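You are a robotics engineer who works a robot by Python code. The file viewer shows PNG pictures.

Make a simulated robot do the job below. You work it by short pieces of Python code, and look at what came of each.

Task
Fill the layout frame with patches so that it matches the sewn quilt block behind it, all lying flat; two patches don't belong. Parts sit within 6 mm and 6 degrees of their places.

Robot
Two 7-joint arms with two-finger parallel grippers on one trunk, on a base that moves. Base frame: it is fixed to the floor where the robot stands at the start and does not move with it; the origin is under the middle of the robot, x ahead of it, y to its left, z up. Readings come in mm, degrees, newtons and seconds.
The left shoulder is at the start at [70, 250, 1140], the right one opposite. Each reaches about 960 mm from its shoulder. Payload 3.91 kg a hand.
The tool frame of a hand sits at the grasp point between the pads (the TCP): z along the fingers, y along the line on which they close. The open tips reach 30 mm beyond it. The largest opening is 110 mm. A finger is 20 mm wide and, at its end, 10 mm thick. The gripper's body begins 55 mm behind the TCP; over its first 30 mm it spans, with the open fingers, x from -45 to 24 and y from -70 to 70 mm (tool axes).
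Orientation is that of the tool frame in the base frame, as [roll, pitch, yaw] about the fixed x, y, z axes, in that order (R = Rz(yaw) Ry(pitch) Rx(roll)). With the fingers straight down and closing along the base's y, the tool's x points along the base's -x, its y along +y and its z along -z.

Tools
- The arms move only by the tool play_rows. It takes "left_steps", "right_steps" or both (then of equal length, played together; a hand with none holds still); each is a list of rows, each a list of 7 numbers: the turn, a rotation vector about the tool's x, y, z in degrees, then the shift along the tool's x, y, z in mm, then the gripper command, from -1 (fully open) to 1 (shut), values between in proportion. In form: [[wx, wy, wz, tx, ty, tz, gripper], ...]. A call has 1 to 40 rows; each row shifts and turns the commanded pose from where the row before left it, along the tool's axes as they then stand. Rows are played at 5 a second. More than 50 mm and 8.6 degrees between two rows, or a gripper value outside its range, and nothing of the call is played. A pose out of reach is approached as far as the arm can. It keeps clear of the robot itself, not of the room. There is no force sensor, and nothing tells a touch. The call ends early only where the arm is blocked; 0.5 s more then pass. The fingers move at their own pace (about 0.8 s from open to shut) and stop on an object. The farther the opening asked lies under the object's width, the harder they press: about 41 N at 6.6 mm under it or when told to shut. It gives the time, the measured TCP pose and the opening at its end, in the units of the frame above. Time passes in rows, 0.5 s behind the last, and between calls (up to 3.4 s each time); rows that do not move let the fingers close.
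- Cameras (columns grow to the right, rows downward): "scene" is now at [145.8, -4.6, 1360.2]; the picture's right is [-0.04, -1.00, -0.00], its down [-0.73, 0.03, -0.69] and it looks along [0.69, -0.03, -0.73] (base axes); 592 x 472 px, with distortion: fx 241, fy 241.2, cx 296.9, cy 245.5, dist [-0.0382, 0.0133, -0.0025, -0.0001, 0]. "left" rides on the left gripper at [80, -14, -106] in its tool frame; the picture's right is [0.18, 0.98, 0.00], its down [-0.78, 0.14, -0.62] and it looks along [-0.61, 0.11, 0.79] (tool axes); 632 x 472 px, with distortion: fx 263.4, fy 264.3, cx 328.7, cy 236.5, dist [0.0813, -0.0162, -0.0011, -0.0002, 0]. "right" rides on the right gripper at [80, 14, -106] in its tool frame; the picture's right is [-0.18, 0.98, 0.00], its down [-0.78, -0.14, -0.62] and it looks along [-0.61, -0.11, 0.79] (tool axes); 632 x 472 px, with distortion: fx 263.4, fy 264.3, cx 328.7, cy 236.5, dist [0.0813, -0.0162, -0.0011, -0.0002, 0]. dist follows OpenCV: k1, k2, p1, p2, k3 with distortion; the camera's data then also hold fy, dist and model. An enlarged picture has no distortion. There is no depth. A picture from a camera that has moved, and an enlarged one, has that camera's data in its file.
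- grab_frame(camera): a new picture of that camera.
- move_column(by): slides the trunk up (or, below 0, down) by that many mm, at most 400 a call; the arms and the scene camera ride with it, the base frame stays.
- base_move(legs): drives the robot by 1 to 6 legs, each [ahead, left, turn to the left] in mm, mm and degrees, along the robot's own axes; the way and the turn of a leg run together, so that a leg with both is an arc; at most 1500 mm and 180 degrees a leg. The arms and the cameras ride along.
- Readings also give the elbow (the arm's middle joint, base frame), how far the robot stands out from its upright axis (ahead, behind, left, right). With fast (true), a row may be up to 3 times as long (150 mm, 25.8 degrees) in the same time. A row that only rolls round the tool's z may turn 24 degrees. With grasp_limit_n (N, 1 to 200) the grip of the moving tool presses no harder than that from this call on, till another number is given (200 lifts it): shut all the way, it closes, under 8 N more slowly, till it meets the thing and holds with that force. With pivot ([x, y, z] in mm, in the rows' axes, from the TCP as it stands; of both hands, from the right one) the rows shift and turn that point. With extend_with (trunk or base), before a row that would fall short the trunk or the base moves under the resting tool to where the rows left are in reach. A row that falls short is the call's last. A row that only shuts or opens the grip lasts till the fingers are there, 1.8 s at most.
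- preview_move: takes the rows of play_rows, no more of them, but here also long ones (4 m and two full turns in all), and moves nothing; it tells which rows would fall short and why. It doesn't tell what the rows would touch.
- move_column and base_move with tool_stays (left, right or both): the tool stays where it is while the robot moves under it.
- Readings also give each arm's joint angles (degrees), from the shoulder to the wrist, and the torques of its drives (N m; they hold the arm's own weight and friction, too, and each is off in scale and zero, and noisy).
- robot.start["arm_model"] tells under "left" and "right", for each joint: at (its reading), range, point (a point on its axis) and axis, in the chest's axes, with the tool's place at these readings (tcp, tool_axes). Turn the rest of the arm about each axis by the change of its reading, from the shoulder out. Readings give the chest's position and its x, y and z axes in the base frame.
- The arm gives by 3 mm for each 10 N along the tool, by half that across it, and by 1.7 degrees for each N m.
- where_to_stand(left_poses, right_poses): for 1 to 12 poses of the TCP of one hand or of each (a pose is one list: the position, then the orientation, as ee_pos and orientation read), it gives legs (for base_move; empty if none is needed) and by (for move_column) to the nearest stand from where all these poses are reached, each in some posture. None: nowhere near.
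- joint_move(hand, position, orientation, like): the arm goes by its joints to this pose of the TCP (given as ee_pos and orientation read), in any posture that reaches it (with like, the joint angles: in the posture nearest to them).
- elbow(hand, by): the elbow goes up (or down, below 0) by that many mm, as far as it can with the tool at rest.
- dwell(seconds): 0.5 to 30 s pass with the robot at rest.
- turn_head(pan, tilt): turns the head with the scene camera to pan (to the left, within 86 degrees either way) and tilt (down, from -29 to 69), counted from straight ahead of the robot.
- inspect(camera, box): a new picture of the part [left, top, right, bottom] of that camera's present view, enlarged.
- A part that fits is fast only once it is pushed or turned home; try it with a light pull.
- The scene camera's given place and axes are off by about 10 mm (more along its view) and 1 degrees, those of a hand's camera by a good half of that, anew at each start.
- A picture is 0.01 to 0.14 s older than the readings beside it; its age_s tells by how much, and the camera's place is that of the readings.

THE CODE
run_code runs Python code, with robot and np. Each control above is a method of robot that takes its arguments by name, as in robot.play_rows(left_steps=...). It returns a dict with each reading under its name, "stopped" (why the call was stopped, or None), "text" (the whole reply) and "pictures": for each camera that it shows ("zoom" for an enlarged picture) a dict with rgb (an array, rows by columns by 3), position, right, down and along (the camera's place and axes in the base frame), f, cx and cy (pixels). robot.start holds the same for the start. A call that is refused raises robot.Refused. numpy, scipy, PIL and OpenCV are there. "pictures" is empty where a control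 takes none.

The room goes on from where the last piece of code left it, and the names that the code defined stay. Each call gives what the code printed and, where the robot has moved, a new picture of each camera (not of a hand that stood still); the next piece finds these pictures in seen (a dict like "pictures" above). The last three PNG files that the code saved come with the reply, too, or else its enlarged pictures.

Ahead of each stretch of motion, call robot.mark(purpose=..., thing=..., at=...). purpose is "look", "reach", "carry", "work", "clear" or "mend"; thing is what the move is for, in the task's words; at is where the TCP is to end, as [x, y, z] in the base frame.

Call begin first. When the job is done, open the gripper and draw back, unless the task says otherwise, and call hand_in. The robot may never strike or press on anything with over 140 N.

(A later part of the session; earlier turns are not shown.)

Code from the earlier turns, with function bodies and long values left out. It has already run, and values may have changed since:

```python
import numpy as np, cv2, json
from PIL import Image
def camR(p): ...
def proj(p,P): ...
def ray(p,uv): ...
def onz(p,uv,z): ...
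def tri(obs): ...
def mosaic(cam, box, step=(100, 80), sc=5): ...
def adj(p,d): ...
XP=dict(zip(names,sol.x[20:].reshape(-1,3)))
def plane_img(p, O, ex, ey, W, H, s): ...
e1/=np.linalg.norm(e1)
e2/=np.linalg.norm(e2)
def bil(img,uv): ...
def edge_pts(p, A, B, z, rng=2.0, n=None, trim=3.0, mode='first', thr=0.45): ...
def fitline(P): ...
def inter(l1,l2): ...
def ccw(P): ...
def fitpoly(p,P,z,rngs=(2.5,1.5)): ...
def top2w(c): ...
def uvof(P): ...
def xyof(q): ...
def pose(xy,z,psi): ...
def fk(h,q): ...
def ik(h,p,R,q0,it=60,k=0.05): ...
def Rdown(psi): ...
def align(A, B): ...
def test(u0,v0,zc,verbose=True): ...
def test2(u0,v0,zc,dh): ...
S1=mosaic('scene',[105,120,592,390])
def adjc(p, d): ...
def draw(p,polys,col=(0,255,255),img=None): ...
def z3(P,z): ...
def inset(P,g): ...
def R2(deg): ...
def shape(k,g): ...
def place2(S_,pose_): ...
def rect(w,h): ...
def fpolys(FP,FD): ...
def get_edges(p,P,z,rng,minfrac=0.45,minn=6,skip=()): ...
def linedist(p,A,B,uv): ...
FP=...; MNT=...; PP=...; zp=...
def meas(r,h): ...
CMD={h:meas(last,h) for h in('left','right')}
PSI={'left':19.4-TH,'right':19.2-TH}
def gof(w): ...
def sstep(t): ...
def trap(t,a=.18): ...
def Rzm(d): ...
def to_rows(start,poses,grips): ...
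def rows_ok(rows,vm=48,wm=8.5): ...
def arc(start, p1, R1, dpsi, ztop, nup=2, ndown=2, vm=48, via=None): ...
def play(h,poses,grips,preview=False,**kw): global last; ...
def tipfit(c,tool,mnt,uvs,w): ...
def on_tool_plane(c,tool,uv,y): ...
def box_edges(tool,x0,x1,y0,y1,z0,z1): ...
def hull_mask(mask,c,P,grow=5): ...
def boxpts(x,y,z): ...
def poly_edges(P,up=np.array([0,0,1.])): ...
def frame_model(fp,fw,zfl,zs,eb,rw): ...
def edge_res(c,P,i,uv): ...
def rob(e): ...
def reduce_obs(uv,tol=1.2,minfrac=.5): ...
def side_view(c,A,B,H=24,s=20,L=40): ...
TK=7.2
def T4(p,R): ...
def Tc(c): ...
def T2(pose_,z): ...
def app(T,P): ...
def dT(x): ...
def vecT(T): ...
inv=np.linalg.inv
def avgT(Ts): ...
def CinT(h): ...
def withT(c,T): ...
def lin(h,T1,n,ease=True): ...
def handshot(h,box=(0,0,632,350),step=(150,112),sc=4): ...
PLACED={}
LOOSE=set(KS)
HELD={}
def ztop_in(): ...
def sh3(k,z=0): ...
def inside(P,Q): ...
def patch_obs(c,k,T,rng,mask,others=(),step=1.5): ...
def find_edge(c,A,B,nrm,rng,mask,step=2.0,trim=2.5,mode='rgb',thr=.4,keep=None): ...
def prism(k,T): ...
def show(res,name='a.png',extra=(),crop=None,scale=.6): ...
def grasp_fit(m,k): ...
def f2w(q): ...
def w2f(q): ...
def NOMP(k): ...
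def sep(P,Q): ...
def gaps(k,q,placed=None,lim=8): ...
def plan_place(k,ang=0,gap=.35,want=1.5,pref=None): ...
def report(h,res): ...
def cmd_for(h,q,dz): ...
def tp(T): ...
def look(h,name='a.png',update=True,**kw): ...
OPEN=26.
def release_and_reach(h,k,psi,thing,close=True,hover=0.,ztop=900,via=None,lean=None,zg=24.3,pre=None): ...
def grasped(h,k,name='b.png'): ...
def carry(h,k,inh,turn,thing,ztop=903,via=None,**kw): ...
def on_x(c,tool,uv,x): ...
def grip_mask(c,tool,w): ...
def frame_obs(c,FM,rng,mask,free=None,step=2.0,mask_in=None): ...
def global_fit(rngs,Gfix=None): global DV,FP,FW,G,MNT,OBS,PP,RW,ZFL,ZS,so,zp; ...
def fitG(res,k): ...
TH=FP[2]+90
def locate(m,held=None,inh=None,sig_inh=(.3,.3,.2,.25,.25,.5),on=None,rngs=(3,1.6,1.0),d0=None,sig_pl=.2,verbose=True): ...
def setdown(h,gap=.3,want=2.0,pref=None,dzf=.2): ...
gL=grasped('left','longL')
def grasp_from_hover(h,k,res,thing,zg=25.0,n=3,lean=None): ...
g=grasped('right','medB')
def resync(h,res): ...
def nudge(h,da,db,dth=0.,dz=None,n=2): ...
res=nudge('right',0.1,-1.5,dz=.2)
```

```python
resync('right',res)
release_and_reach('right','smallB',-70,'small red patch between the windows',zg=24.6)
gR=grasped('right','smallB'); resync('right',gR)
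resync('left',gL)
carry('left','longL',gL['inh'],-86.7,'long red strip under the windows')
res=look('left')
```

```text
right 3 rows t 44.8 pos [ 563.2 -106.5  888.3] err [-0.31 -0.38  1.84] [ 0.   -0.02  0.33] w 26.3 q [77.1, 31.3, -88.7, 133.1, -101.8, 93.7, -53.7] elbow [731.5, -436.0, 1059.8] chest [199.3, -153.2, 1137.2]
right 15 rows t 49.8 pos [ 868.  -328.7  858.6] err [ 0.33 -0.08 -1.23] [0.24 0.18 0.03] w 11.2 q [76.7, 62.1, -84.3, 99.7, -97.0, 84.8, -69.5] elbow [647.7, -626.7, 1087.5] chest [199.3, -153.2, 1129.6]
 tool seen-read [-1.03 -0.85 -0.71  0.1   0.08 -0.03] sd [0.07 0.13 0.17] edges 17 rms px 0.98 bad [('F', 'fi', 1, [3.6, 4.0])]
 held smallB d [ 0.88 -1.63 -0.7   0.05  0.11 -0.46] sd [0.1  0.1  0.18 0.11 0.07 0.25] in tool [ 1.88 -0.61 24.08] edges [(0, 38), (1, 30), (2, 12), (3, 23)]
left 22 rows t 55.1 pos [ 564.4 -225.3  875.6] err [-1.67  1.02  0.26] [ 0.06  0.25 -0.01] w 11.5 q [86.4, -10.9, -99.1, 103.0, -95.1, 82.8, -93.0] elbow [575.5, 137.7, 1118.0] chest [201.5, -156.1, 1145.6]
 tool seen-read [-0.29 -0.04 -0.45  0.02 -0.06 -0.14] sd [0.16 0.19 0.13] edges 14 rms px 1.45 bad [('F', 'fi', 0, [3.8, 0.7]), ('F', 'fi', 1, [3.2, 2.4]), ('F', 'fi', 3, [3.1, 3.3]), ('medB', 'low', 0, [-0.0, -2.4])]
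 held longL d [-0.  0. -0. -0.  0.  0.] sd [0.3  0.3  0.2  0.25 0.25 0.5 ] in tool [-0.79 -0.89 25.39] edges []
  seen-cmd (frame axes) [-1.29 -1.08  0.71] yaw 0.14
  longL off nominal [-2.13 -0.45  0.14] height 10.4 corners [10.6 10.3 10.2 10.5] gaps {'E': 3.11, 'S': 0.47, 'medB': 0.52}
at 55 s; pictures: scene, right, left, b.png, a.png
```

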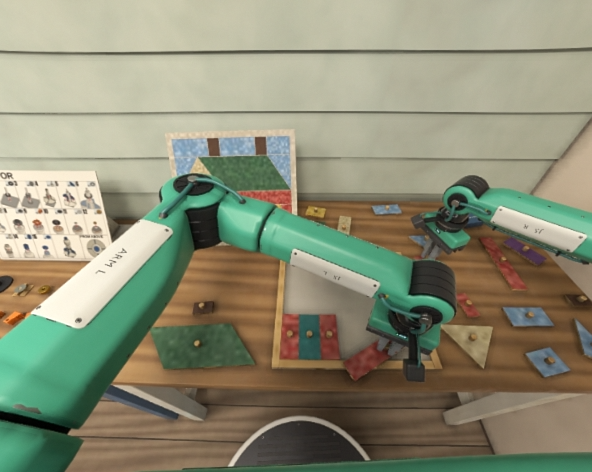

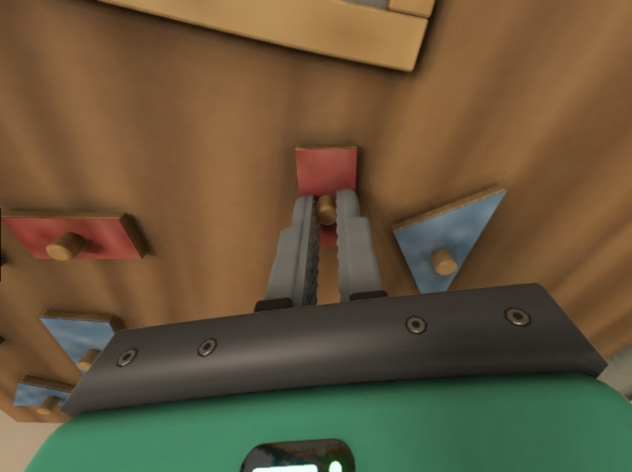

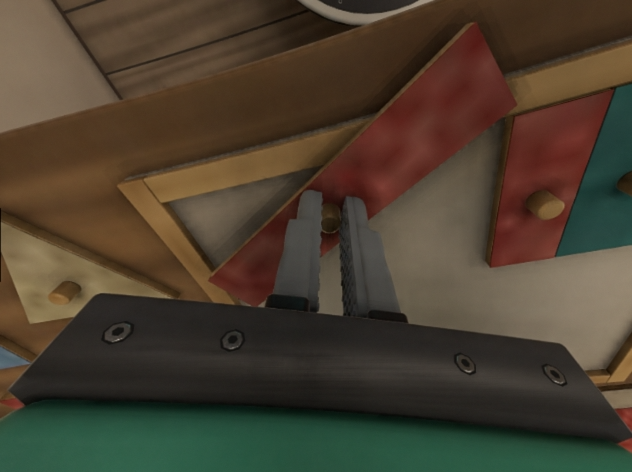

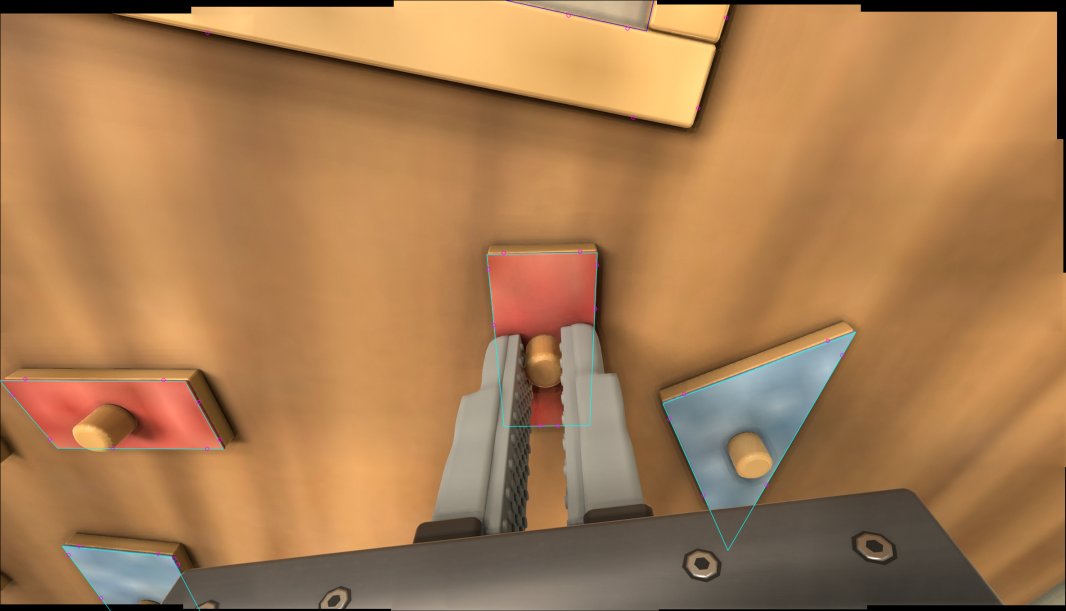

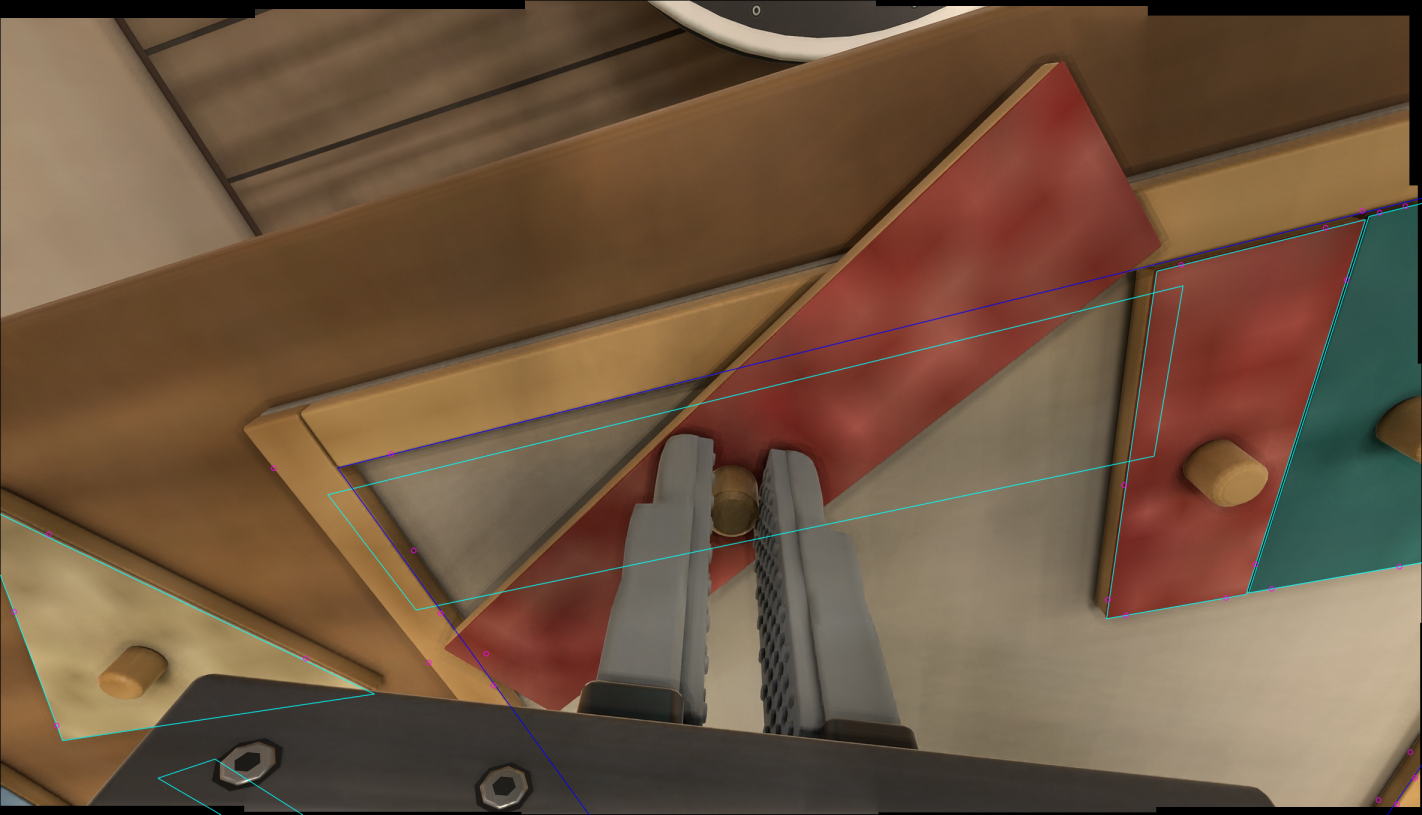

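```python
# block model in table axes
bl=np.array([XP['qBL'],XP['qBR']]); 
def block_clear(P):
    # distance (mm) of points from the wedge that the leaning block and its stand fill
    d=P-XP['qBL']; ev=np.cross([0,0,1],e1); a=d@e1; b=d@ev; z=P[:,2]-835
    out=np.c_[np.maximum(-a,a-349),-(b*np.sin(np.radians(60))-z*np.cos(np.radians(60))),z-277,b-200,-b-0]
    return np.where((out>0).any(1),np.linalg.norm(np.maximum(out[:,:4],0),axis=1),out.max(1))
def outline(k,n=8):
    P=sh3(k); Q=np.vstack([np.linspace(P[i],P[(i+1)%len(P)],n) for i in range(len(P))]); return np.vstack([Q,Q-[0,0,TK]])
st0=(gL['Tt'][:3,3],gL['m']['cmd'][1])
ps=arc(st0,*CMD['left'],-86.7,903,ndown=3)
print([round(block_clear(app(T4(*p)@gL['inh'],outline('longL'))).min()) for p in ps])
z=robot.inspect(camera='scene',box=[150,120,320,260])['pictures']['zoom']; c=adjc(z,MNT['scene'])
Bq=np.array([XP['qBL'],XP['qBR'],XP['qBR']+318*e2,XP['qBL']+318*e2])
Image.fromarray(cv2.resize(draw(c,[Bq]),None,fx=1.5,fy=1.5)).save('b.png')
print('before',proj(adjc(S1,MNT['scene']),Bq).round(0))
m=HELD['left']['m']; c=res['c']
def red_score(T):
    P=app(T,z3(shape('longL',2.),0)); mk=np.zeros(m['rgb'].shape[:2],np.uint8); hull_mask(mk,c,P,1)
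    return (RED&(mk>0)).sum()
f_=m['_f']; RED=(f_[...,0]>1.9*f_[...,1])&(f_[...,1]<1.35*f_[...,2])
sc=[(red_score(res['Tt']@gL['inh']@dT([0,0,0,0,0,a])),a) for a in np.arange(-40,40,1.)]; a=max(sc)[1]; print('turned by',a)
inh=gL['inh']@dT([0,0,0,0,0,a])
r2=locate(m,'longL',inh,sig_inh=(3,3,2,3,3,3),rngs=(5,3,1.6,1.0)); show(r2)
print(app(r2['Ts']['longL'],sh3('longL'))[:,2]-ztop_in())
```

```text
[50, 50, 37, 0, -5, 14, 34, 54, 75, 97, 120, 143, 174, 211, 241, 262, 275, 287, 288, 284, 281, 280]
before [[410. 646.]
 [990. 627.]
 [976.  52.]
 [309.  66.]]
turned by 30.0
 tool seen-read [-0.33 -0.02 -0.44  0.02 -0.08 -0.13] sd [0.15 0.18 0.13] edges 18 rms px 1.26 bad [('F', 'fi', 0, [3.0, 0.4]), ('F', 'fi', 1, [3.5, 3.1]), ('F', 'fi', 3, [3.0, 3.1]), ('medB', 'low', 0, [0.1, -2.4])]
 held longL d [ 2.63  1.67  0.71  1.44 -1.33 -0.08] sd [0.23 0.12 0.23 0.45 0.28 0.11] in tool [-3.89 -1.06 24.66] edges [(0, 223), (1, 31), (2, 93), (3, 48)]
[ 8.66665519 12.60775886 13.52598     9.58487633]
at 55 s; pictures: b.png, a.png
```

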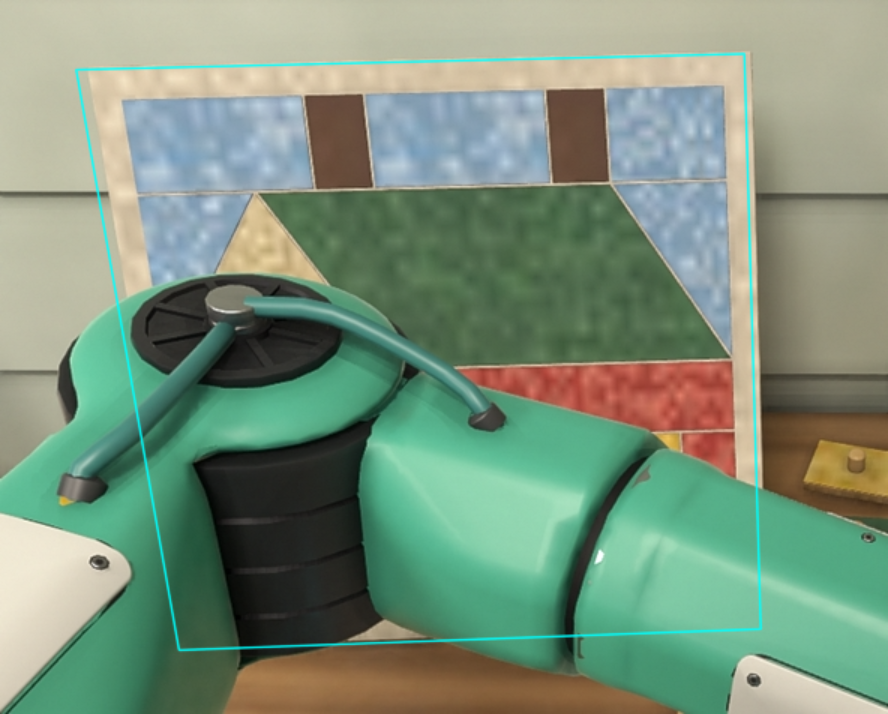

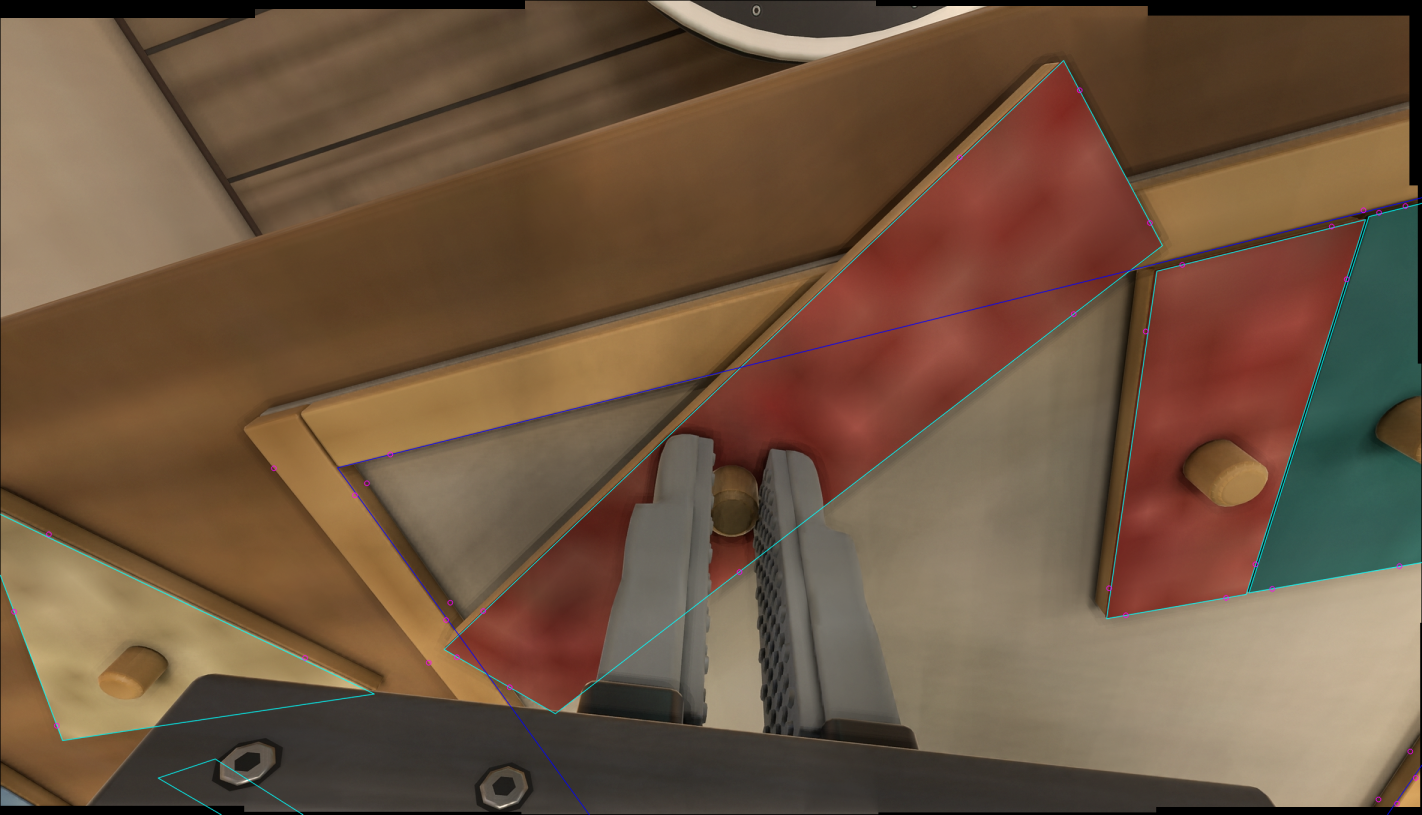

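```python
def frame_obs(c,FM,rng,mask,free=None,step=2.0,mask_in=None):
    out=[]; cp=c['position']; mask_in=mask if mask_in is None else mask_in
    for i,A,B,n in poly_edges(FM['fb']):
        fc=(cp-A)@n/(cp[2]-A[2]); A2,B2=FM['fi'][i],FM['fi'][(i+1)%4]
        if fc<-.7: out.append(('fb',i,find_edge(c,A,B,n,rng,mask_in,step,mode='chroma',thr=.6,keep=free)))
        if fc>.03: out.append(('fi',i,find_edge(c,A2,B2,-n,rng,mask,step,thr=.6)))
        A2,B2=FM['fo'][i],FM['fo'][(i+1)%4]; fc=(cp-A2)@n/(cp[2]-A[2])
        if fc<-.03: out.append(('fo',i,find_edge(c,A2,B2,n,rng,mask,step,thr=.6)))
    return [o for o in out if len(o[2])>=4]
def ring(r,z,c=(0,0)): return np.array([(c[0]+r*np.cos(a),c[1]+r*np.sin(a),z) for a in np.linspace(0,2*np.pi,12,endpoint=False)])
def handpts(h):
    cy=-14 if h=='left' else 14
    return np.vstack([boxpts((-10,10),(-25,25),(22,-20)),boxpts((-45,0,24),(-70,-35,0,35,70),(-55,-85,-105)),ring(40,-130),ring(62,-165),ring(62,-190),ring(62,-220),boxpts((62,108),(cy-22,cy+22),(-95,-135))])
def path_clear(h,ps,k=None,inh=None):
    a=min(block_clear(app(T4(*p),handpts(h))).min() for p in ps); b=999.
    if k: b=min(block_clear(app(T4(*p)@inh,outline(k))).min() for p in ps)
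    o='left' if h=='right' else 'right'; Po=app(T4(*CMD[o]),handpts(o))
    c_=min(np.linalg.norm(app(T4(*p),handpts(h))[:,None]-Po[None],axis=-1).min() for p in ps)
    return round(a),round(b),round(c_)
H_=HELD['left']; H_['inh0']=H_['inh']=r2['inh']; H_['res']=r2
fin,ap,cl=plan_place('longL',H_['ang'],gap=.3,want=1.8); print(fin-NOMP('longL'),ap-NOMP('longL'),cl)
T1=cmd_for('left',ap,TK+3.0); ps=lin('left',T1,6)
for j,p in enumerate(ps): p[0][2]+=3*np.sin(np.pi*(j+1)/6)
print([app(r2['Tt']@inv(T4(*CMD['left']))@T4(*p)@r2['inh'],sh3('longL',-TK))[:,2].min().round(1)-ztop_in().round(1) for p in ps],rows_ok(to_rows(CMD['left'],ps,[1]*6)))
robot.mark(purpose='mend',thing='long red strip under the windows',at=T1[:3,3].tolist())
play('left',ps,[1.]*6); PSI['left']-=30
res=look('left',sig_inh=(.4,.4,.3,.5,.5,.5))
```

```text
[-0.6 -0.8  0. ] [-0.8  0.7  0. ] 1.8252585671598216
[np.float64(3.199999999999932), np.float64(4.599999999999909), np.float64(5.399999999999977), np.float64(5.2999999999999545), np.float64(4.5), np.float64(3.0)] True
left 6 rows t 56.7 pos [ 565.7 -225.8  874.4] err [-0.66 -0.34 -0.14] [-0.13  0.09 -0.05] w 11.5 q [87.0, -11.4, -99.6, 102.1, -93.2, 82.7, -123.9] elbow [577.3, 138.1, 1120.2] chest [201.5, -156.3, 1145.6]
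 tool seen-read [ 1.22 -0.15 -0.23 -0.16 -0.11 -0.11] sd [0.23 0.15 0.13] edges 12 rms px 0.69 bad [('F', 'fo', 2, [2.2, 2.3])]
 held longL d [-0.17  0.02 -0.14  0.   -0.24 -0.06] sd [0.15 0.09 0.15 0.3  0.19 0.08] in tool [-3.78 -0.94 24.81] edges [(0, 224), (1, 29), (2, 96), (3, 48)]
  seen-cmd (frame axes) [-0.75 -1.55  0.14] yaw 0.05
  longL off nominal [-0.35  0.3  -0.14] height 9.51 corners [ 8.7 10.1 10.3  8.9] gaps {'E': 1.33, 'S': 1.22, 'medB': 2.27}
at 57 s; pictures: scene, left, a.png
```

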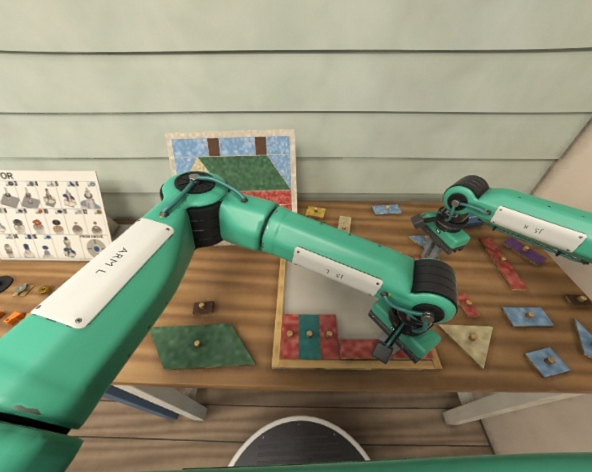

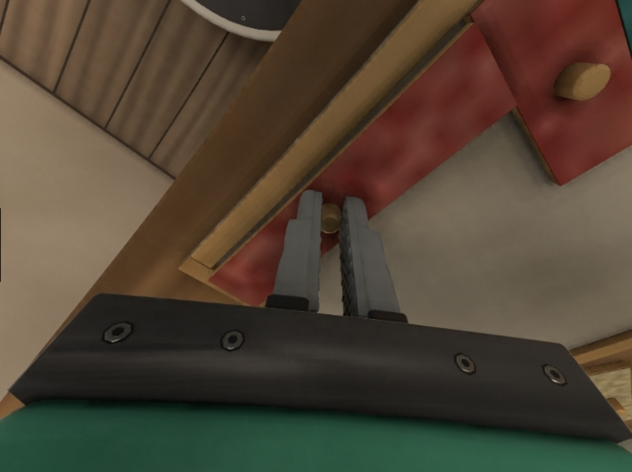

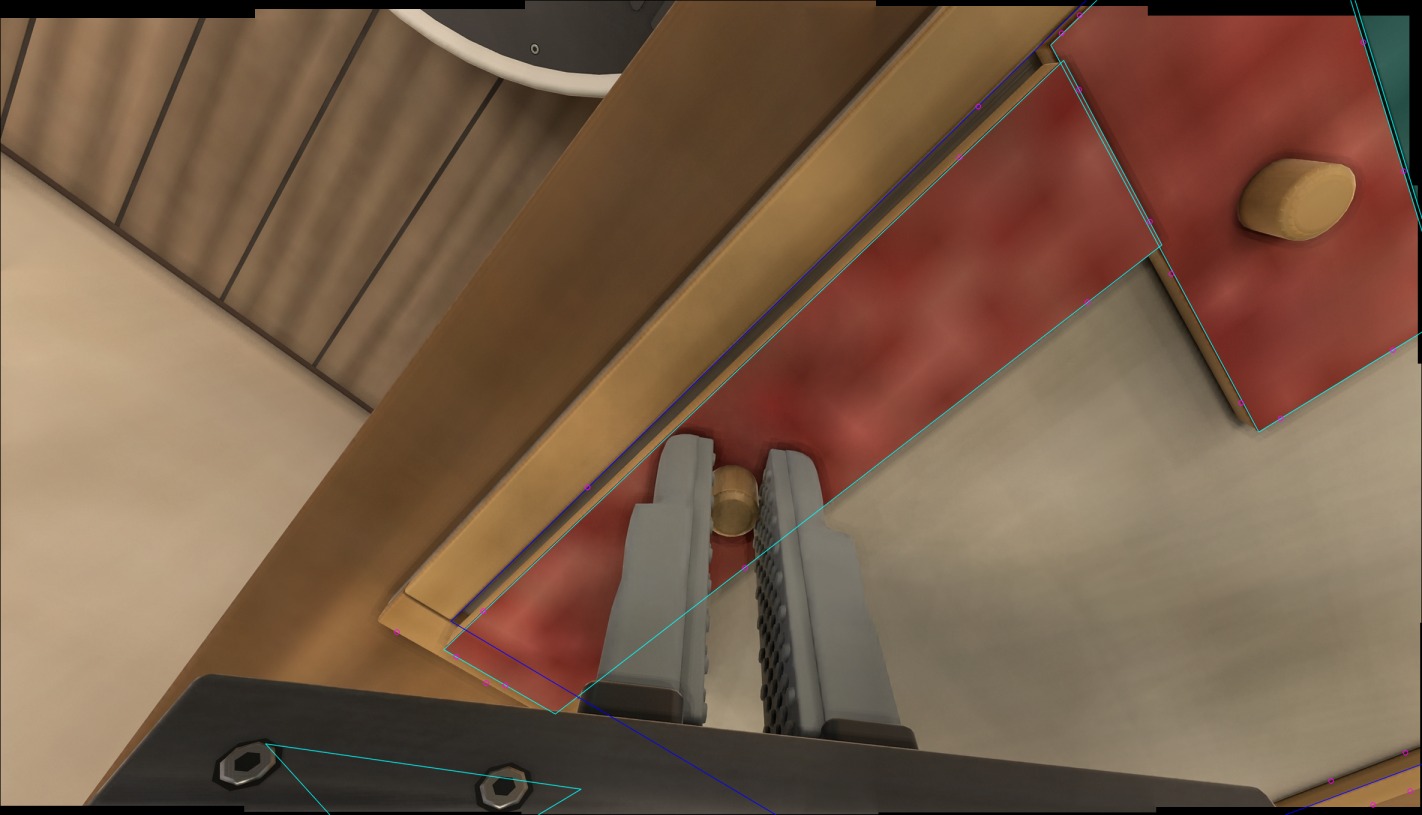

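```python
def setdown(h,gap=.1,want=2.0,pref=None,dzf=.4,**kw):
    H_=HELD[h]; k=H_['k']; fin,ap,cl=plan_place(k,H_['ang'],gap=gap,want=want,pref=pref)
    z0=H_['res']['Ts'][k][2,3]-ztop_in()
    print(' plan fin',(fin-NOMP(k))[:2].round(1),'approach',(ap-NOMP(k))[:2].round(1),'room',round(cl,2))
    wp=[(ap,max(z0-.5,TK+1.3)),(ap,5.8),(ap,2.8),(ap*.7+fin*.3,dzf+.9),(ap*.15+fin*.85,dzf+.5),(fin,dzf)]
    if np.linalg.norm(ap-fin)<.8: wp=wp[:3]+[(fin,dzf)]
    play(h,[tp(cmd_for(h,q,dz)) for q,dz in wp],[1.]*len(wp))
    return look(h,rngs=(2.2,1.4,1.0),**kw)
HELD['left']['inh0']=res['inh']
robot.mark(purpose='carry',thing='long red strip under the windows',at=cmd_for('left',fin,0)[:3,3].tolist())
res=setdown('left',pref=np.array([-.6,-1.1]),sig_inh=(.4,.4,.3,.5,.5,.5))
```

```text
plan fin [-0.6 -1. ] approach [-0.8  0.7] room 1.83
left 6 rows t 58.2 pos [ 564.2 -225.3  866.7] err [-0.97  0.42  1.25] [ 0.02 -0.13 -0.2 ] w 11.5 q [86.4, -11.7, -100.6, 101.5, -93.6, 82.5, -123.9] elbow [576.2, 138.6, 1116.6] chest [201.5, -156.1, 1145.6]
 tool seen-read [ 0.41  0.09  1.17 -0.14 -0.06 -0.01] sd [0.34 0.31 0.15] edges 10 rms px 0.31 bad []
 held longL d [ 0.02  0.01 -0.17 -0.02 -0.09 -0.01] sd [0.15 0.08 0.15 0.3  0.17 0.07] in tool [-3.8  -0.94 24.98] edges [(0, 157), (1, 31), (2, 108), (3, 45)]
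  seen-cmd (frame axes) [-1.1  -1.01  0.09] yaw -0.18
  longL off nominal [-0.99 -0.39 -0.26] height 0.18 corners [0.1 0.1 0.2 0.3] gaps {'E': 1.93, 'S': 0.34, 'medB': 1.67}
at 58 s; pictures: scene, left, a.png
```

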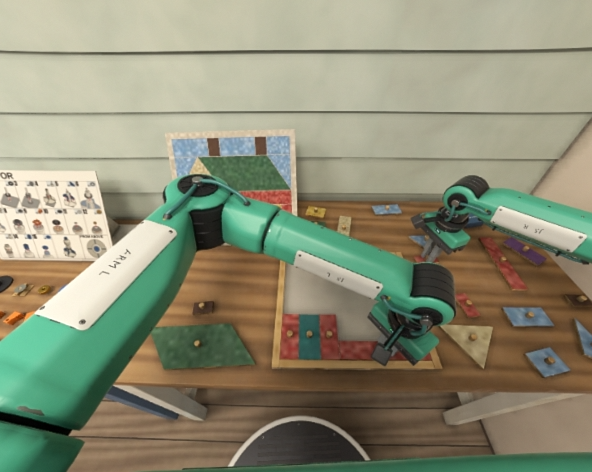

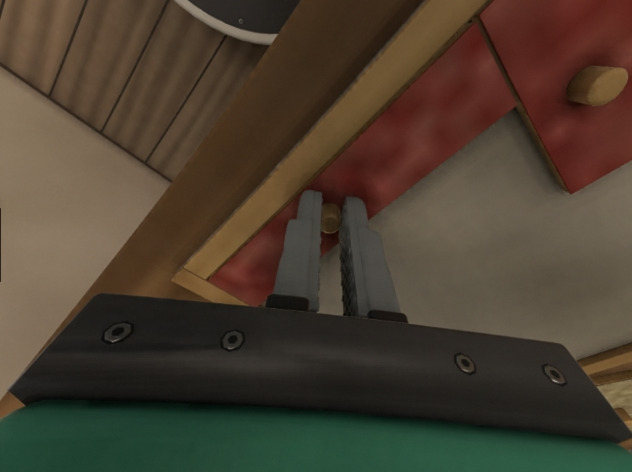

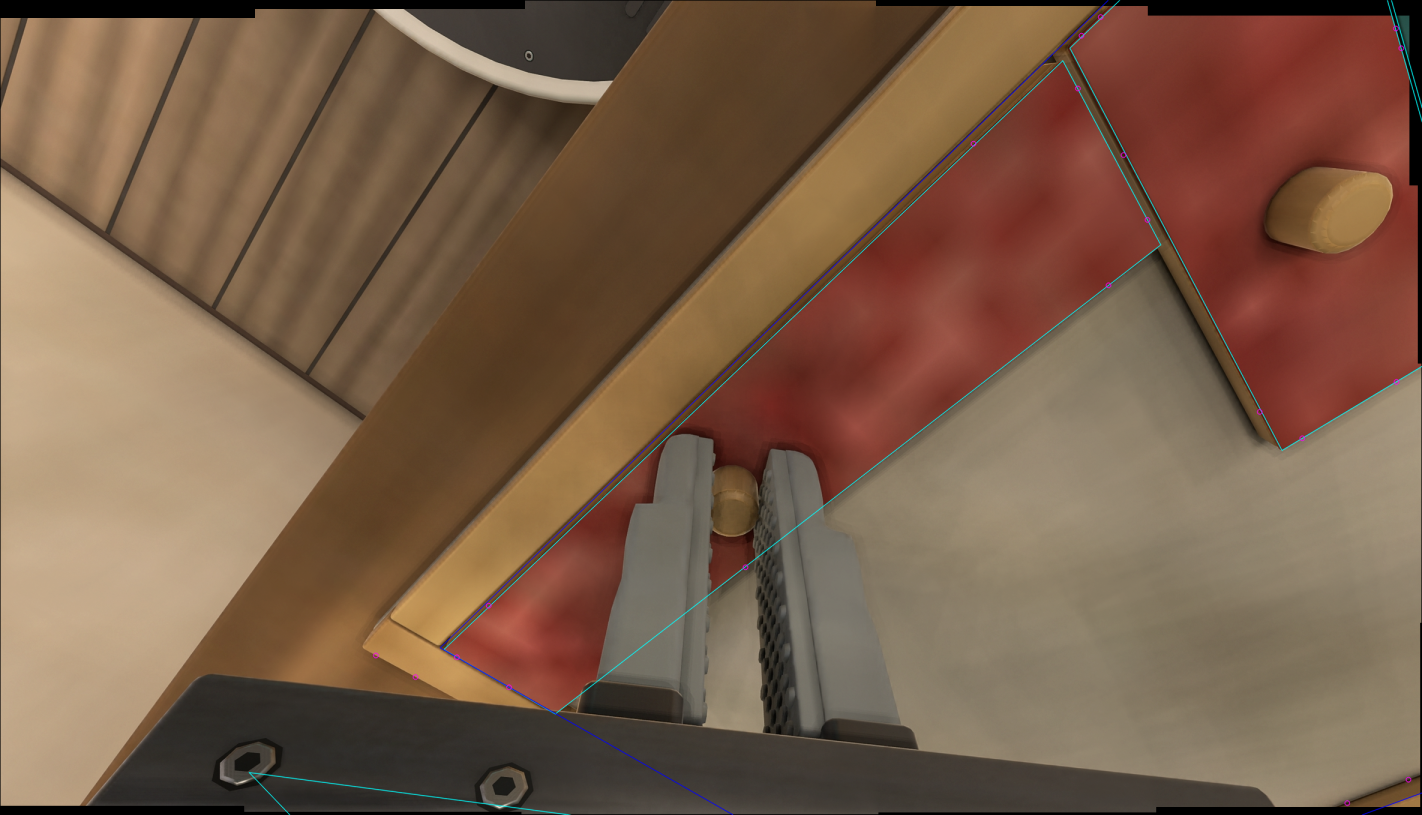

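```python
def release_and_reach(h,k,psi,thing,close=True,hover=0.,ztop=900,via=None,lean=None,zg=25.0,dry=False,minclr=15):
    H_=HELD.get(h); 
    if H_ and not dry: resync(h,H_['res'])
    start=CMD[h]
    R1=Rdown(TH+psi) if lean is None else lean@Rdown(TH+psi)
    p1=np.r_[PP[k][:2],zp+7]-R1[:,2]*(zg-7+hover)
    high=start[0][2]>ztop+20
    ps=arc(start,p1,R1,psi-PSI[h],None if high else ztop,nup=0 if high else 2,ndown=3,via=via)
    gs=[gof(OPEN)]*len(ps); clr=path_clear(h,ps)
    r=robot.preview_move(**{h+'_steps':to_rows(start,ps,gs)[:40]})
    print('reach',k,len(ps),'rows, clearances',clr,r['text'] if dry else '')
    if dry: return ps
    assert clr[0]>=minclr and clr[2]>40,clr
    if 'every row is in reach' not in r['text']: raise RuntimeError(r['text'])
    if H_:
        HELD.pop(h); PLACED[H_['k']]=f2w(H_['q'])
        robot.mark(purpose='clear',thing=H_['thing'],at=ps[1][0].tolist())
        play(h,[start]+ps[:2],[gof(OPEN)]*3); ps=ps[2:]; gs=gs[2:]
    robot.mark(purpose='reach',thing=thing,at=p1.tolist())
    if close: ps=ps+[ps[-1]]*2; gs=gs+[gs[-1],1.]
    play(h,ps,gs,grasp_limit_n=15); PSI[h]=psi
def carry(h,k,inh,turn,thing,ztop=903,via=None,dry=False,minclr=15,hov=3.0,**kw):
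    cur=T4(*CMD[h])@inh; a0=np.degrees(np.arctan2(cur[1,0],cur[0,0]))-FP[2]
    ang=round((a0+turn)/180)*180.; dpsi=ang-a0; assert abs(dpsi-turn)<5,(dpsi,turn)
    ang=ang%360; fin,ap,cl=plan_place(k,ang,want=2.0,**kw)
    T1=T2(f2w(ap),ztop_in()+TK+hov)@inv(inh)
    ps=arc(CMD[h],T1[:3,3],T1[:3,:3],dpsi,ztop,via=via,ndown=3); clr=path_clear(h,ps,k,inh)
    r=robot.preview_move(**{h+'_steps':to_rows(CMD[h],ps,[1]*len(ps))[:40]})
    print('carry',k,len(ps),'rows, clearances',clr,r['text'] if dry else '')
    if dry: return ps
    assert min(clr[:2])>=minclr and clr[2]>40,clr
    assert 'every row is in reach' in r['text'],r['text']
    robot.mark(purpose='carry',thing=thing,at=(T2(f2w(fin),ztop_in())@inv(inh))[:3,3].tolist())
    play(h,ps,[1.]*len(ps)); PSI[h]+=dpsi; LOOSE.discard(k)
    HELD[h]=dict(k=k,inh=inh,inh0=inh,ang=ang,thing=thing)
def grasped(h,k,name='b.png'):
    m=handshot(h); g=grasp_fit(m,k); g['m']=m; show(g,name,scale=.35); resync(h,g)
    assert 9.5<m['w']<13 and sum(o[0]==k for o in g['O'])>=3,('grip?',m['w'])
    return g
release_and_reach('left','smallL',-5,'small red patch left of the windows')
g=grasped('left','smallL')
carry('left','smallL',g['inh'],-29.4,'small red patch left of the windows')
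res=look('left')
```

```text
reach smallL 20 rows, clearances (195, 999, 159) 
left 3 rows t 59.4 pos [ 565.  -225.1  886. ] err [ 1.11 -0.16 -0.44] [ 0.    0.01 -0.19] w 26.5 q [87.9, -11.5, -98.6, 102.2, -91.9, 83.8, -123.8] elbow [577.3, 140.2, 1127.0] chest [201.3, -156.2, 1145.6]
left 20 rows t 65.3 pos [469.7 369.5 858.3] err [ 1.36 -0.73 -1.93] [0.28 0.16 0.13] w 11.5 q [86.0, 80.2, -102.4, 123.3, -99.9, 76.9, -143.7] elbow [133.8, 499.8, 1138.8] chest [199.2, -153.6, 1148.8]
 tool seen-read [-0.1   0.03 -0.54  0.05 -0.01 -0.09] sd [0.68 0.43 0.25] edges 9 rms px 0.25 bad []
 held smallL d [ 0.82 -0.33 -0.54  0.02  0.05 -0.08] sd [0.09 0.11 0.24 0.13 0.13 0.21] in tool [ 0.96 -0.87 23.62] edges [(0, 38), (1, 27), (2, 7), (3, 37)]
carry smallL 18 rows, clearances (197, 178, 176) 
left 18 rows t 69.8 pos [ 593.9 -135.9  875.2] err [-2.11 -0.38  1.14] [-0.07 -0.07  0.08] w 11.5 q [85.3, 2.3, -97.3, 108.9, -97.1, 84.7, -109.6] elbow [557.3, 231.8, 1105.9] chest [200.6, -156.2, 1140.1]
 tool seen-read [ 0.38  0.58  0.01 -0.03 -0.04 -0.1 ] sd [0.12 0.14 0.08] edges 22 rms px 1.5 bad [('medB', 'top', 1, [6.4, 6.5])]
 held smallL d [ 0.04  0.02  0.03  0.04 -0.03 -0.02] sd [0.08 0.08 0.16 0.19 0.24 0.19] in tool [ 0.92 -0.89 23.59] edges [(0, 38), (1, 24), (2, 7), (3, 37)]
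  seen-cmd (frame axes) [-0.91 -2.13  1.13] yaw 0.19
  smallL off nominal [-1.53 -0.96  0.16] height 11.35 corners [11.2 11.3 11.5 11.4] gaps {'medB': 1.02, 'longL': -0.08}
at 70 s; pictures: scene, left, b.png, a.png
```

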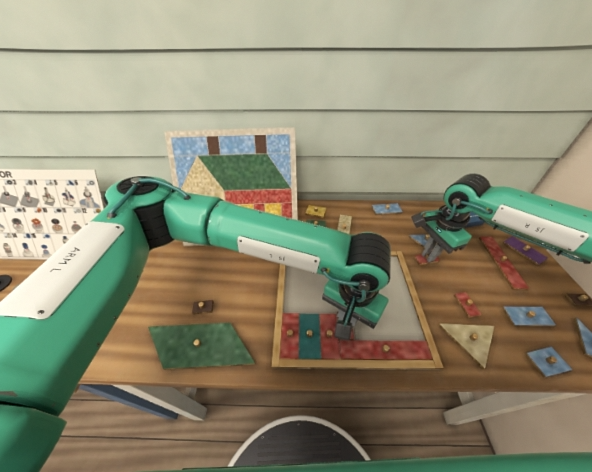

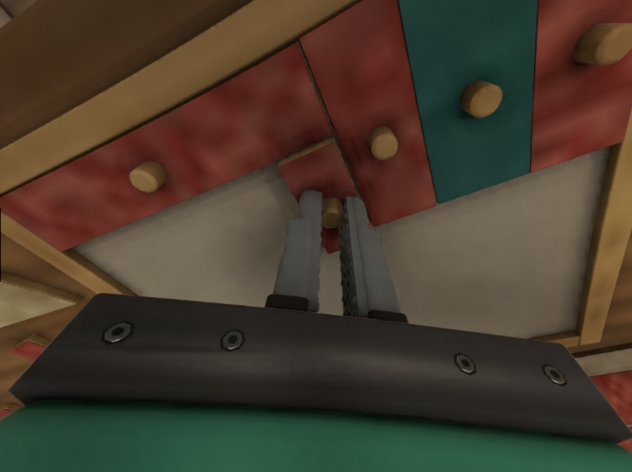

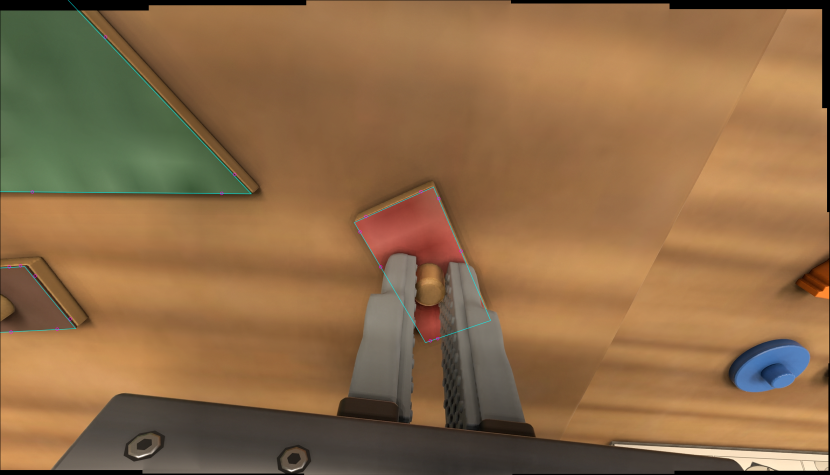

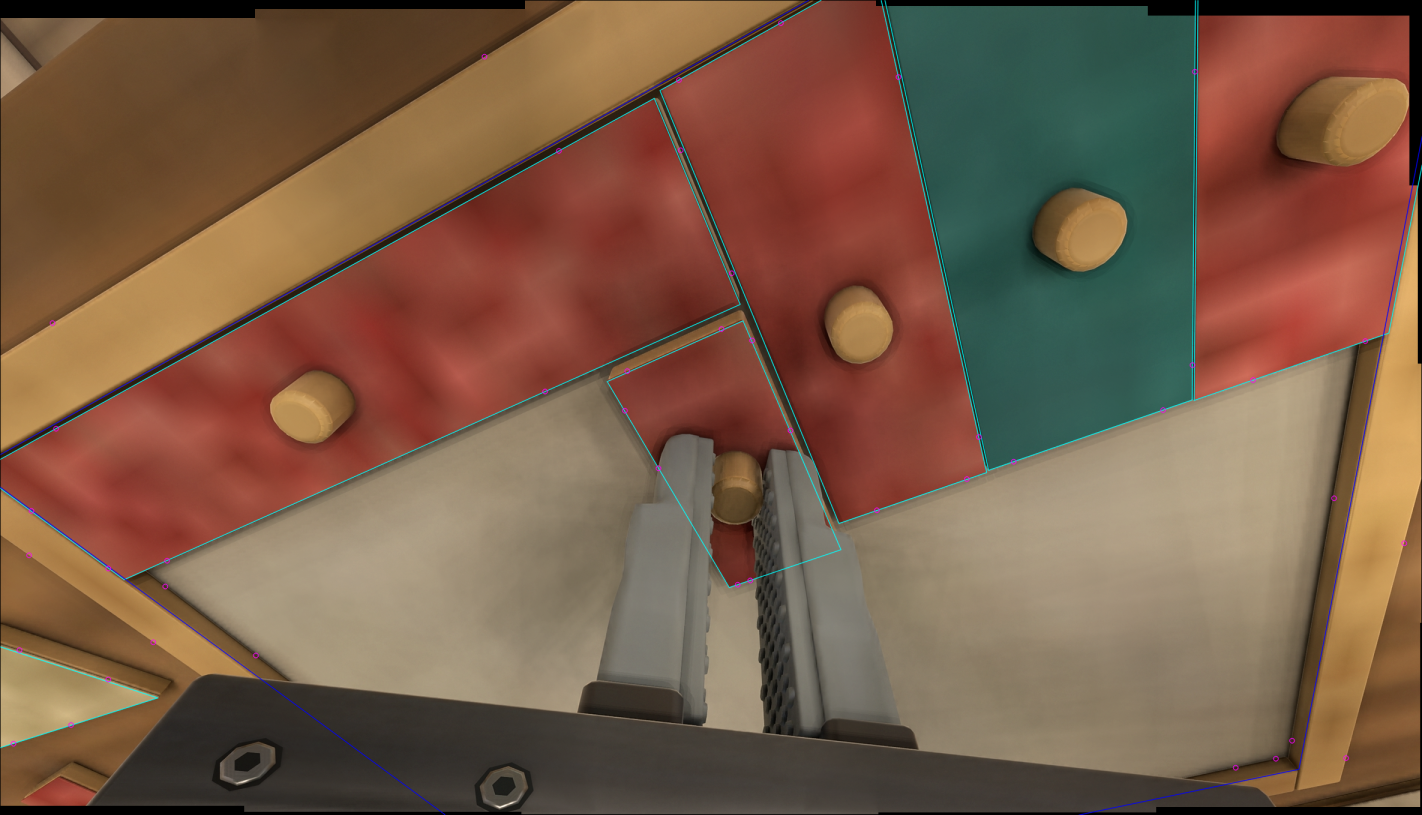

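```python
def setdown(h,gap=.1,want=2.0,pref=None,dzf=.4,fin=None,**kw):
    H_=HELD[h]; k=H_['k']; fin_,ap,cl=plan_place(k,H_['ang'],gap=gap,want=want,pref=pref if fin is None else np.array(fin))
    fin=fin_ if fin is None else np.r_[NOMP(k)[:2]+fin,H_['ang']]
    z0=H_['res']['Ts'][k][2,3]-ztop_in()
    print(' plan fin',(fin-NOMP(k))[:2].round(1),'approach',(ap-NOMP(k))[:2].round(1),'room',round(cl,2))
    wp=[(ap,max(z0-1,TK+1.5)),(ap,5.8),(ap,2.8),(ap*.7+fin*.3,dzf+.9),(ap*.15+fin*.85,dzf+.5),(fin,dzf)]
    if np.linalg.norm(ap-fin)<.8: wp=wp[:3]+[(fin,dzf)]
    play(h,[tp(cmd_for(h,q,dz)) for q,dz in wp],[1.]*len(wp))
    return look(h,rngs=(2.2,1.4,1.0),**kw)
res=setdown('left',fin=[-2.1,-1.6],sig_pl=.4)
```

```text
plan fin [-2.1 -1.6] approach [-0.6  1.1] room 2.02
left 6 rows t 71.2 pos [ 593.9 -134.2  864. ] err [-1.39  0.97  0.89] [-0.08 -0.05  0.05] w 11.5 q [84.4, 2.3, -98.3, 108.6, -98.1, 84.0, -110.1] elbow [556.3, 229.6, 1098.2] chest [200.6, -156.2, 1140.1]
 tool seen-read [ 0.16 -0.07  0.2  -0.02 -0.03 -0.03] sd [0.13 0.21 0.09] edges 21 rms px 1.37 bad [('F', 'fo', 1, [2.2, 2.0]), ('medB', 'top', 3, [0.5, 7.7])]
 held smallL d [ 0.09  0.17 -0.05 -0.07  0.04  0.06] sd [0.09 0.08 0.16 0.18 0.24 0.2 ] in tool [ 0.77 -0.85 23.66] edges [(0, 36), (1, 23), (2, 7), (3, 37)]
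  placed ones seen off by {'medB': [0.04, -0.27, 0.4]}
  seen-cmd (frame axes) [-1.35 -1.24  0.7 ] yaw 0.08
  smallL off nominal [-2.5  -0.59 -0.03] height -0.1 corners [-0.  -0.  -0.2 -0.2] gaps {'medB': -0.26, 'longL': 0.53}
at 71 s; pictures: scene, left, a.png
```

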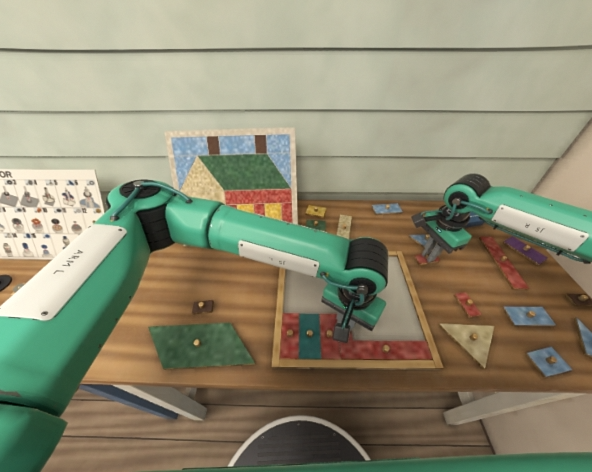

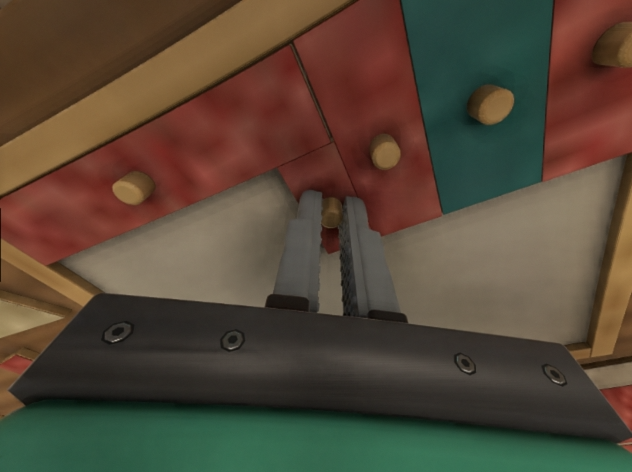

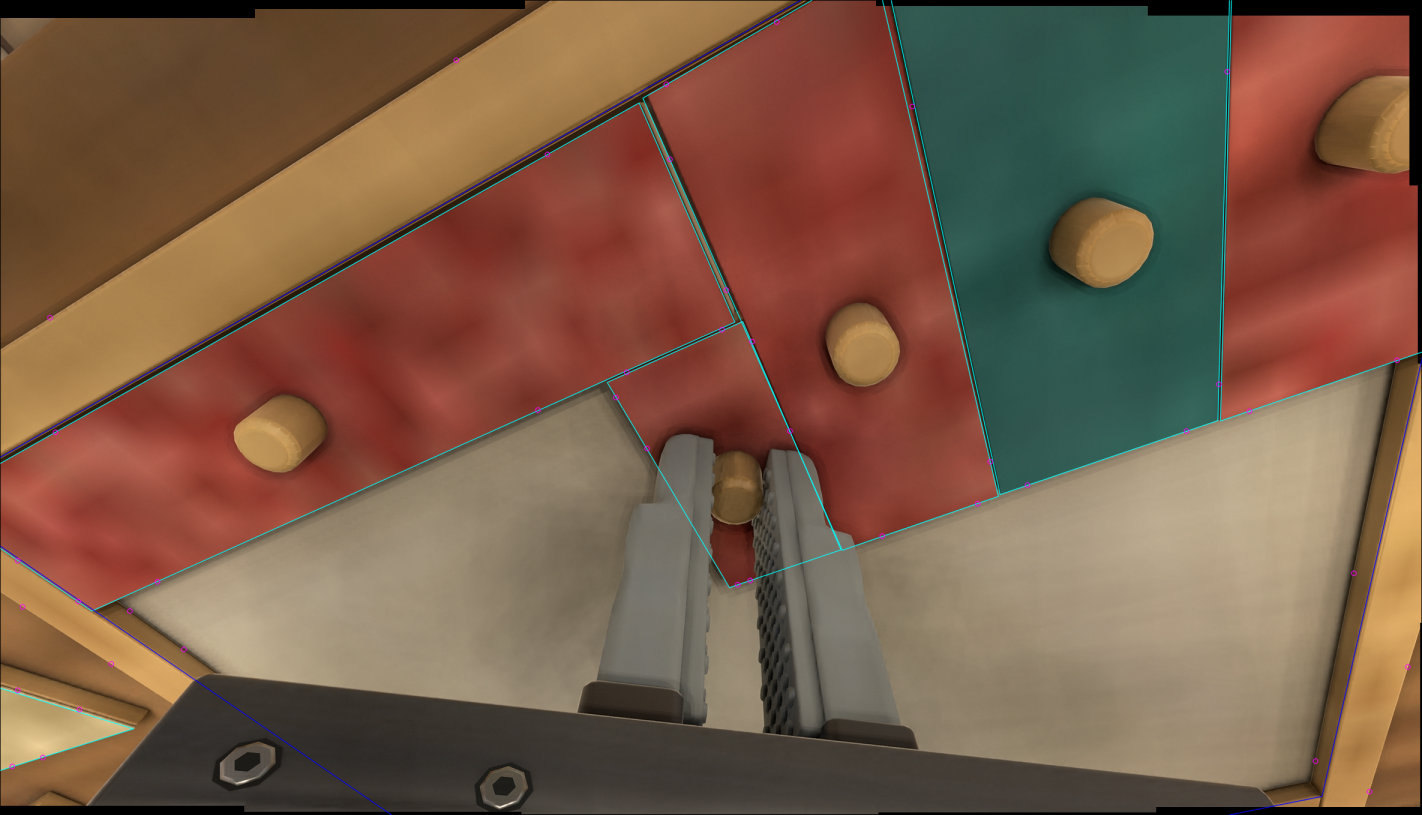

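```python
q=w2f(PLACED['medB']); print(q-NOMP('medB')); PLACED['medB']=f2w(np.r_[NOMP('medB')[:2]+[-1.85,-.8],round(q[2]/180)*180])
_fe=find_edge
def find_edge(c,A,B,nrm,rng,mask,step=2.0,trim=2.5,mode='rgb',thr=.4,keep=None):
    return _fe(c,A,B,nrm,rng,mask,step,trim,mode,.33 if (mode=='rgb' and thr<.5) else thr,keep)
h='left'; resync(h,res); out=[]
for psi in(15,25,35,50,70,90):
    R1=Rdown(TH+psi); p1=np.r_[PP['yelL'][:2],zp+25]
    print(psi,'at grasp',path_clear(h,[(p1,R1)]))
for via in([-200,-110],[-230,-120],[-260,-120],[-260,-150],[-290,-130]):
    psi=25; ps=arc(CMD[h],np.r_[PP['yelL'][:2],zp+25],Rdown(TH+psi),psi-PSI[h],900,ndown=3,via=xyof(via)); print(via,len(ps),path_clear(h,ps))
ps=release_and_reach('left','yelL',25,'x',via=xyof([-260,-130]),dry=True)
```

```text
[-1.38788709 -0.60320421  0.42704245]
15 at grasp (13, 999, 646)
25 at grasp (13, 999, 632)
35 at grasp (9, 999, 622)
50 at grasp (-13, 999, 612)
70 at grasp (-27, 999, 613)
90 at grasp (-23, 999, 618)
[-200, -110] 25 (-13, 999, 177)
[-230, -120] 27 (7, 999, 177)
[-260, -120] 29 (13, 999, 177)
[-260, -150] 29 (13, 999, 177)
[-290, -130] 32 (13, 999, 177)
reach yelL 29 rows, clearances (13, 999, 177) every row is in reach
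at 71 s; pictures: scene
```

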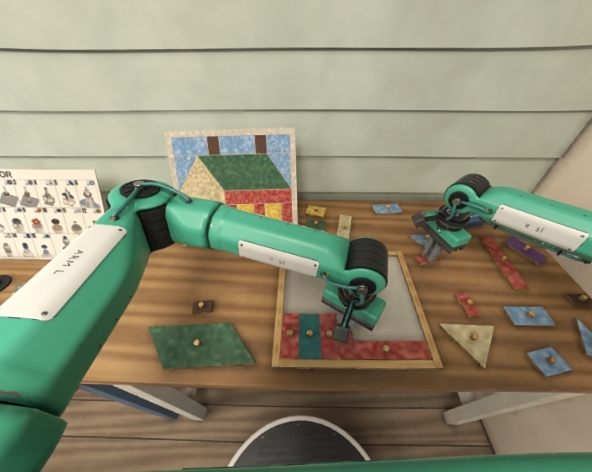

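```python
release_and_reach('left','yelL',22,'yellow window patch',via=xyof([-255,-125]),minclr=12)
g=grasped('left','yelL')
for via in([-230,-120],[-255,-125],[-280,-130]): ps=carry('left','yelL',g['inh'],7.8,'x',via=xyof(via),dry=True)
```

```text
reach yelL 29 rows, clearances (12, 999, 177) 
left 3 rows t 72.4 pos [ 594.  -134.7  886.9] err [ 0.27 -0.49  1.15] [-0.05  0.04  0.05] w 26.5 q [86.1, 2.5, -96.4, 109.3, -95.9, 85.4, -110.0] elbow [557.3, 233.0, 1111.1] chest [200.5, -156.2, 1140.1]
left 29 rows t 80.2 pos [798.8 501.9 858. ] err [ 0.93 -0.19 -2.23] [-0.01  0.5   0.03] w 11.3 q [83.0, 32.1, -92.1, 38.9, -89.2, 81.9, -154.3] elbow [440.8, 401.0, 1108.7] chest [200.8, -154.9, 1148.7]
 tool seen-read [ 0.02  0.01 -0.75  0.   -0.02 -0.  ] sd [1.2  1.2  0.22] edges 4 rms px 1.09 bad [('yelL', 'low', 1, [0.1, -3.1])]
 held yelL d [ 1.57 -0.83 -0.76 -0.02 -0.01  0.12] sd [0.12 0.09 0.21 0.14 0.14 0.15] in tool [ 1.96 -0.95 23.55] edges [(0, 36), (1, 44), (2, 15), (3, 38)]
carry yelL 29 rows, clearances (6, 24, 124) every row is in reach
carry yelL 31 rows, clearances (12, 40, 124) every row is in reach
carry yelL 33 rows, clearances (12, 55, 124) every row is in reach
at 80 s; pictures: scene, left, b.png
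```

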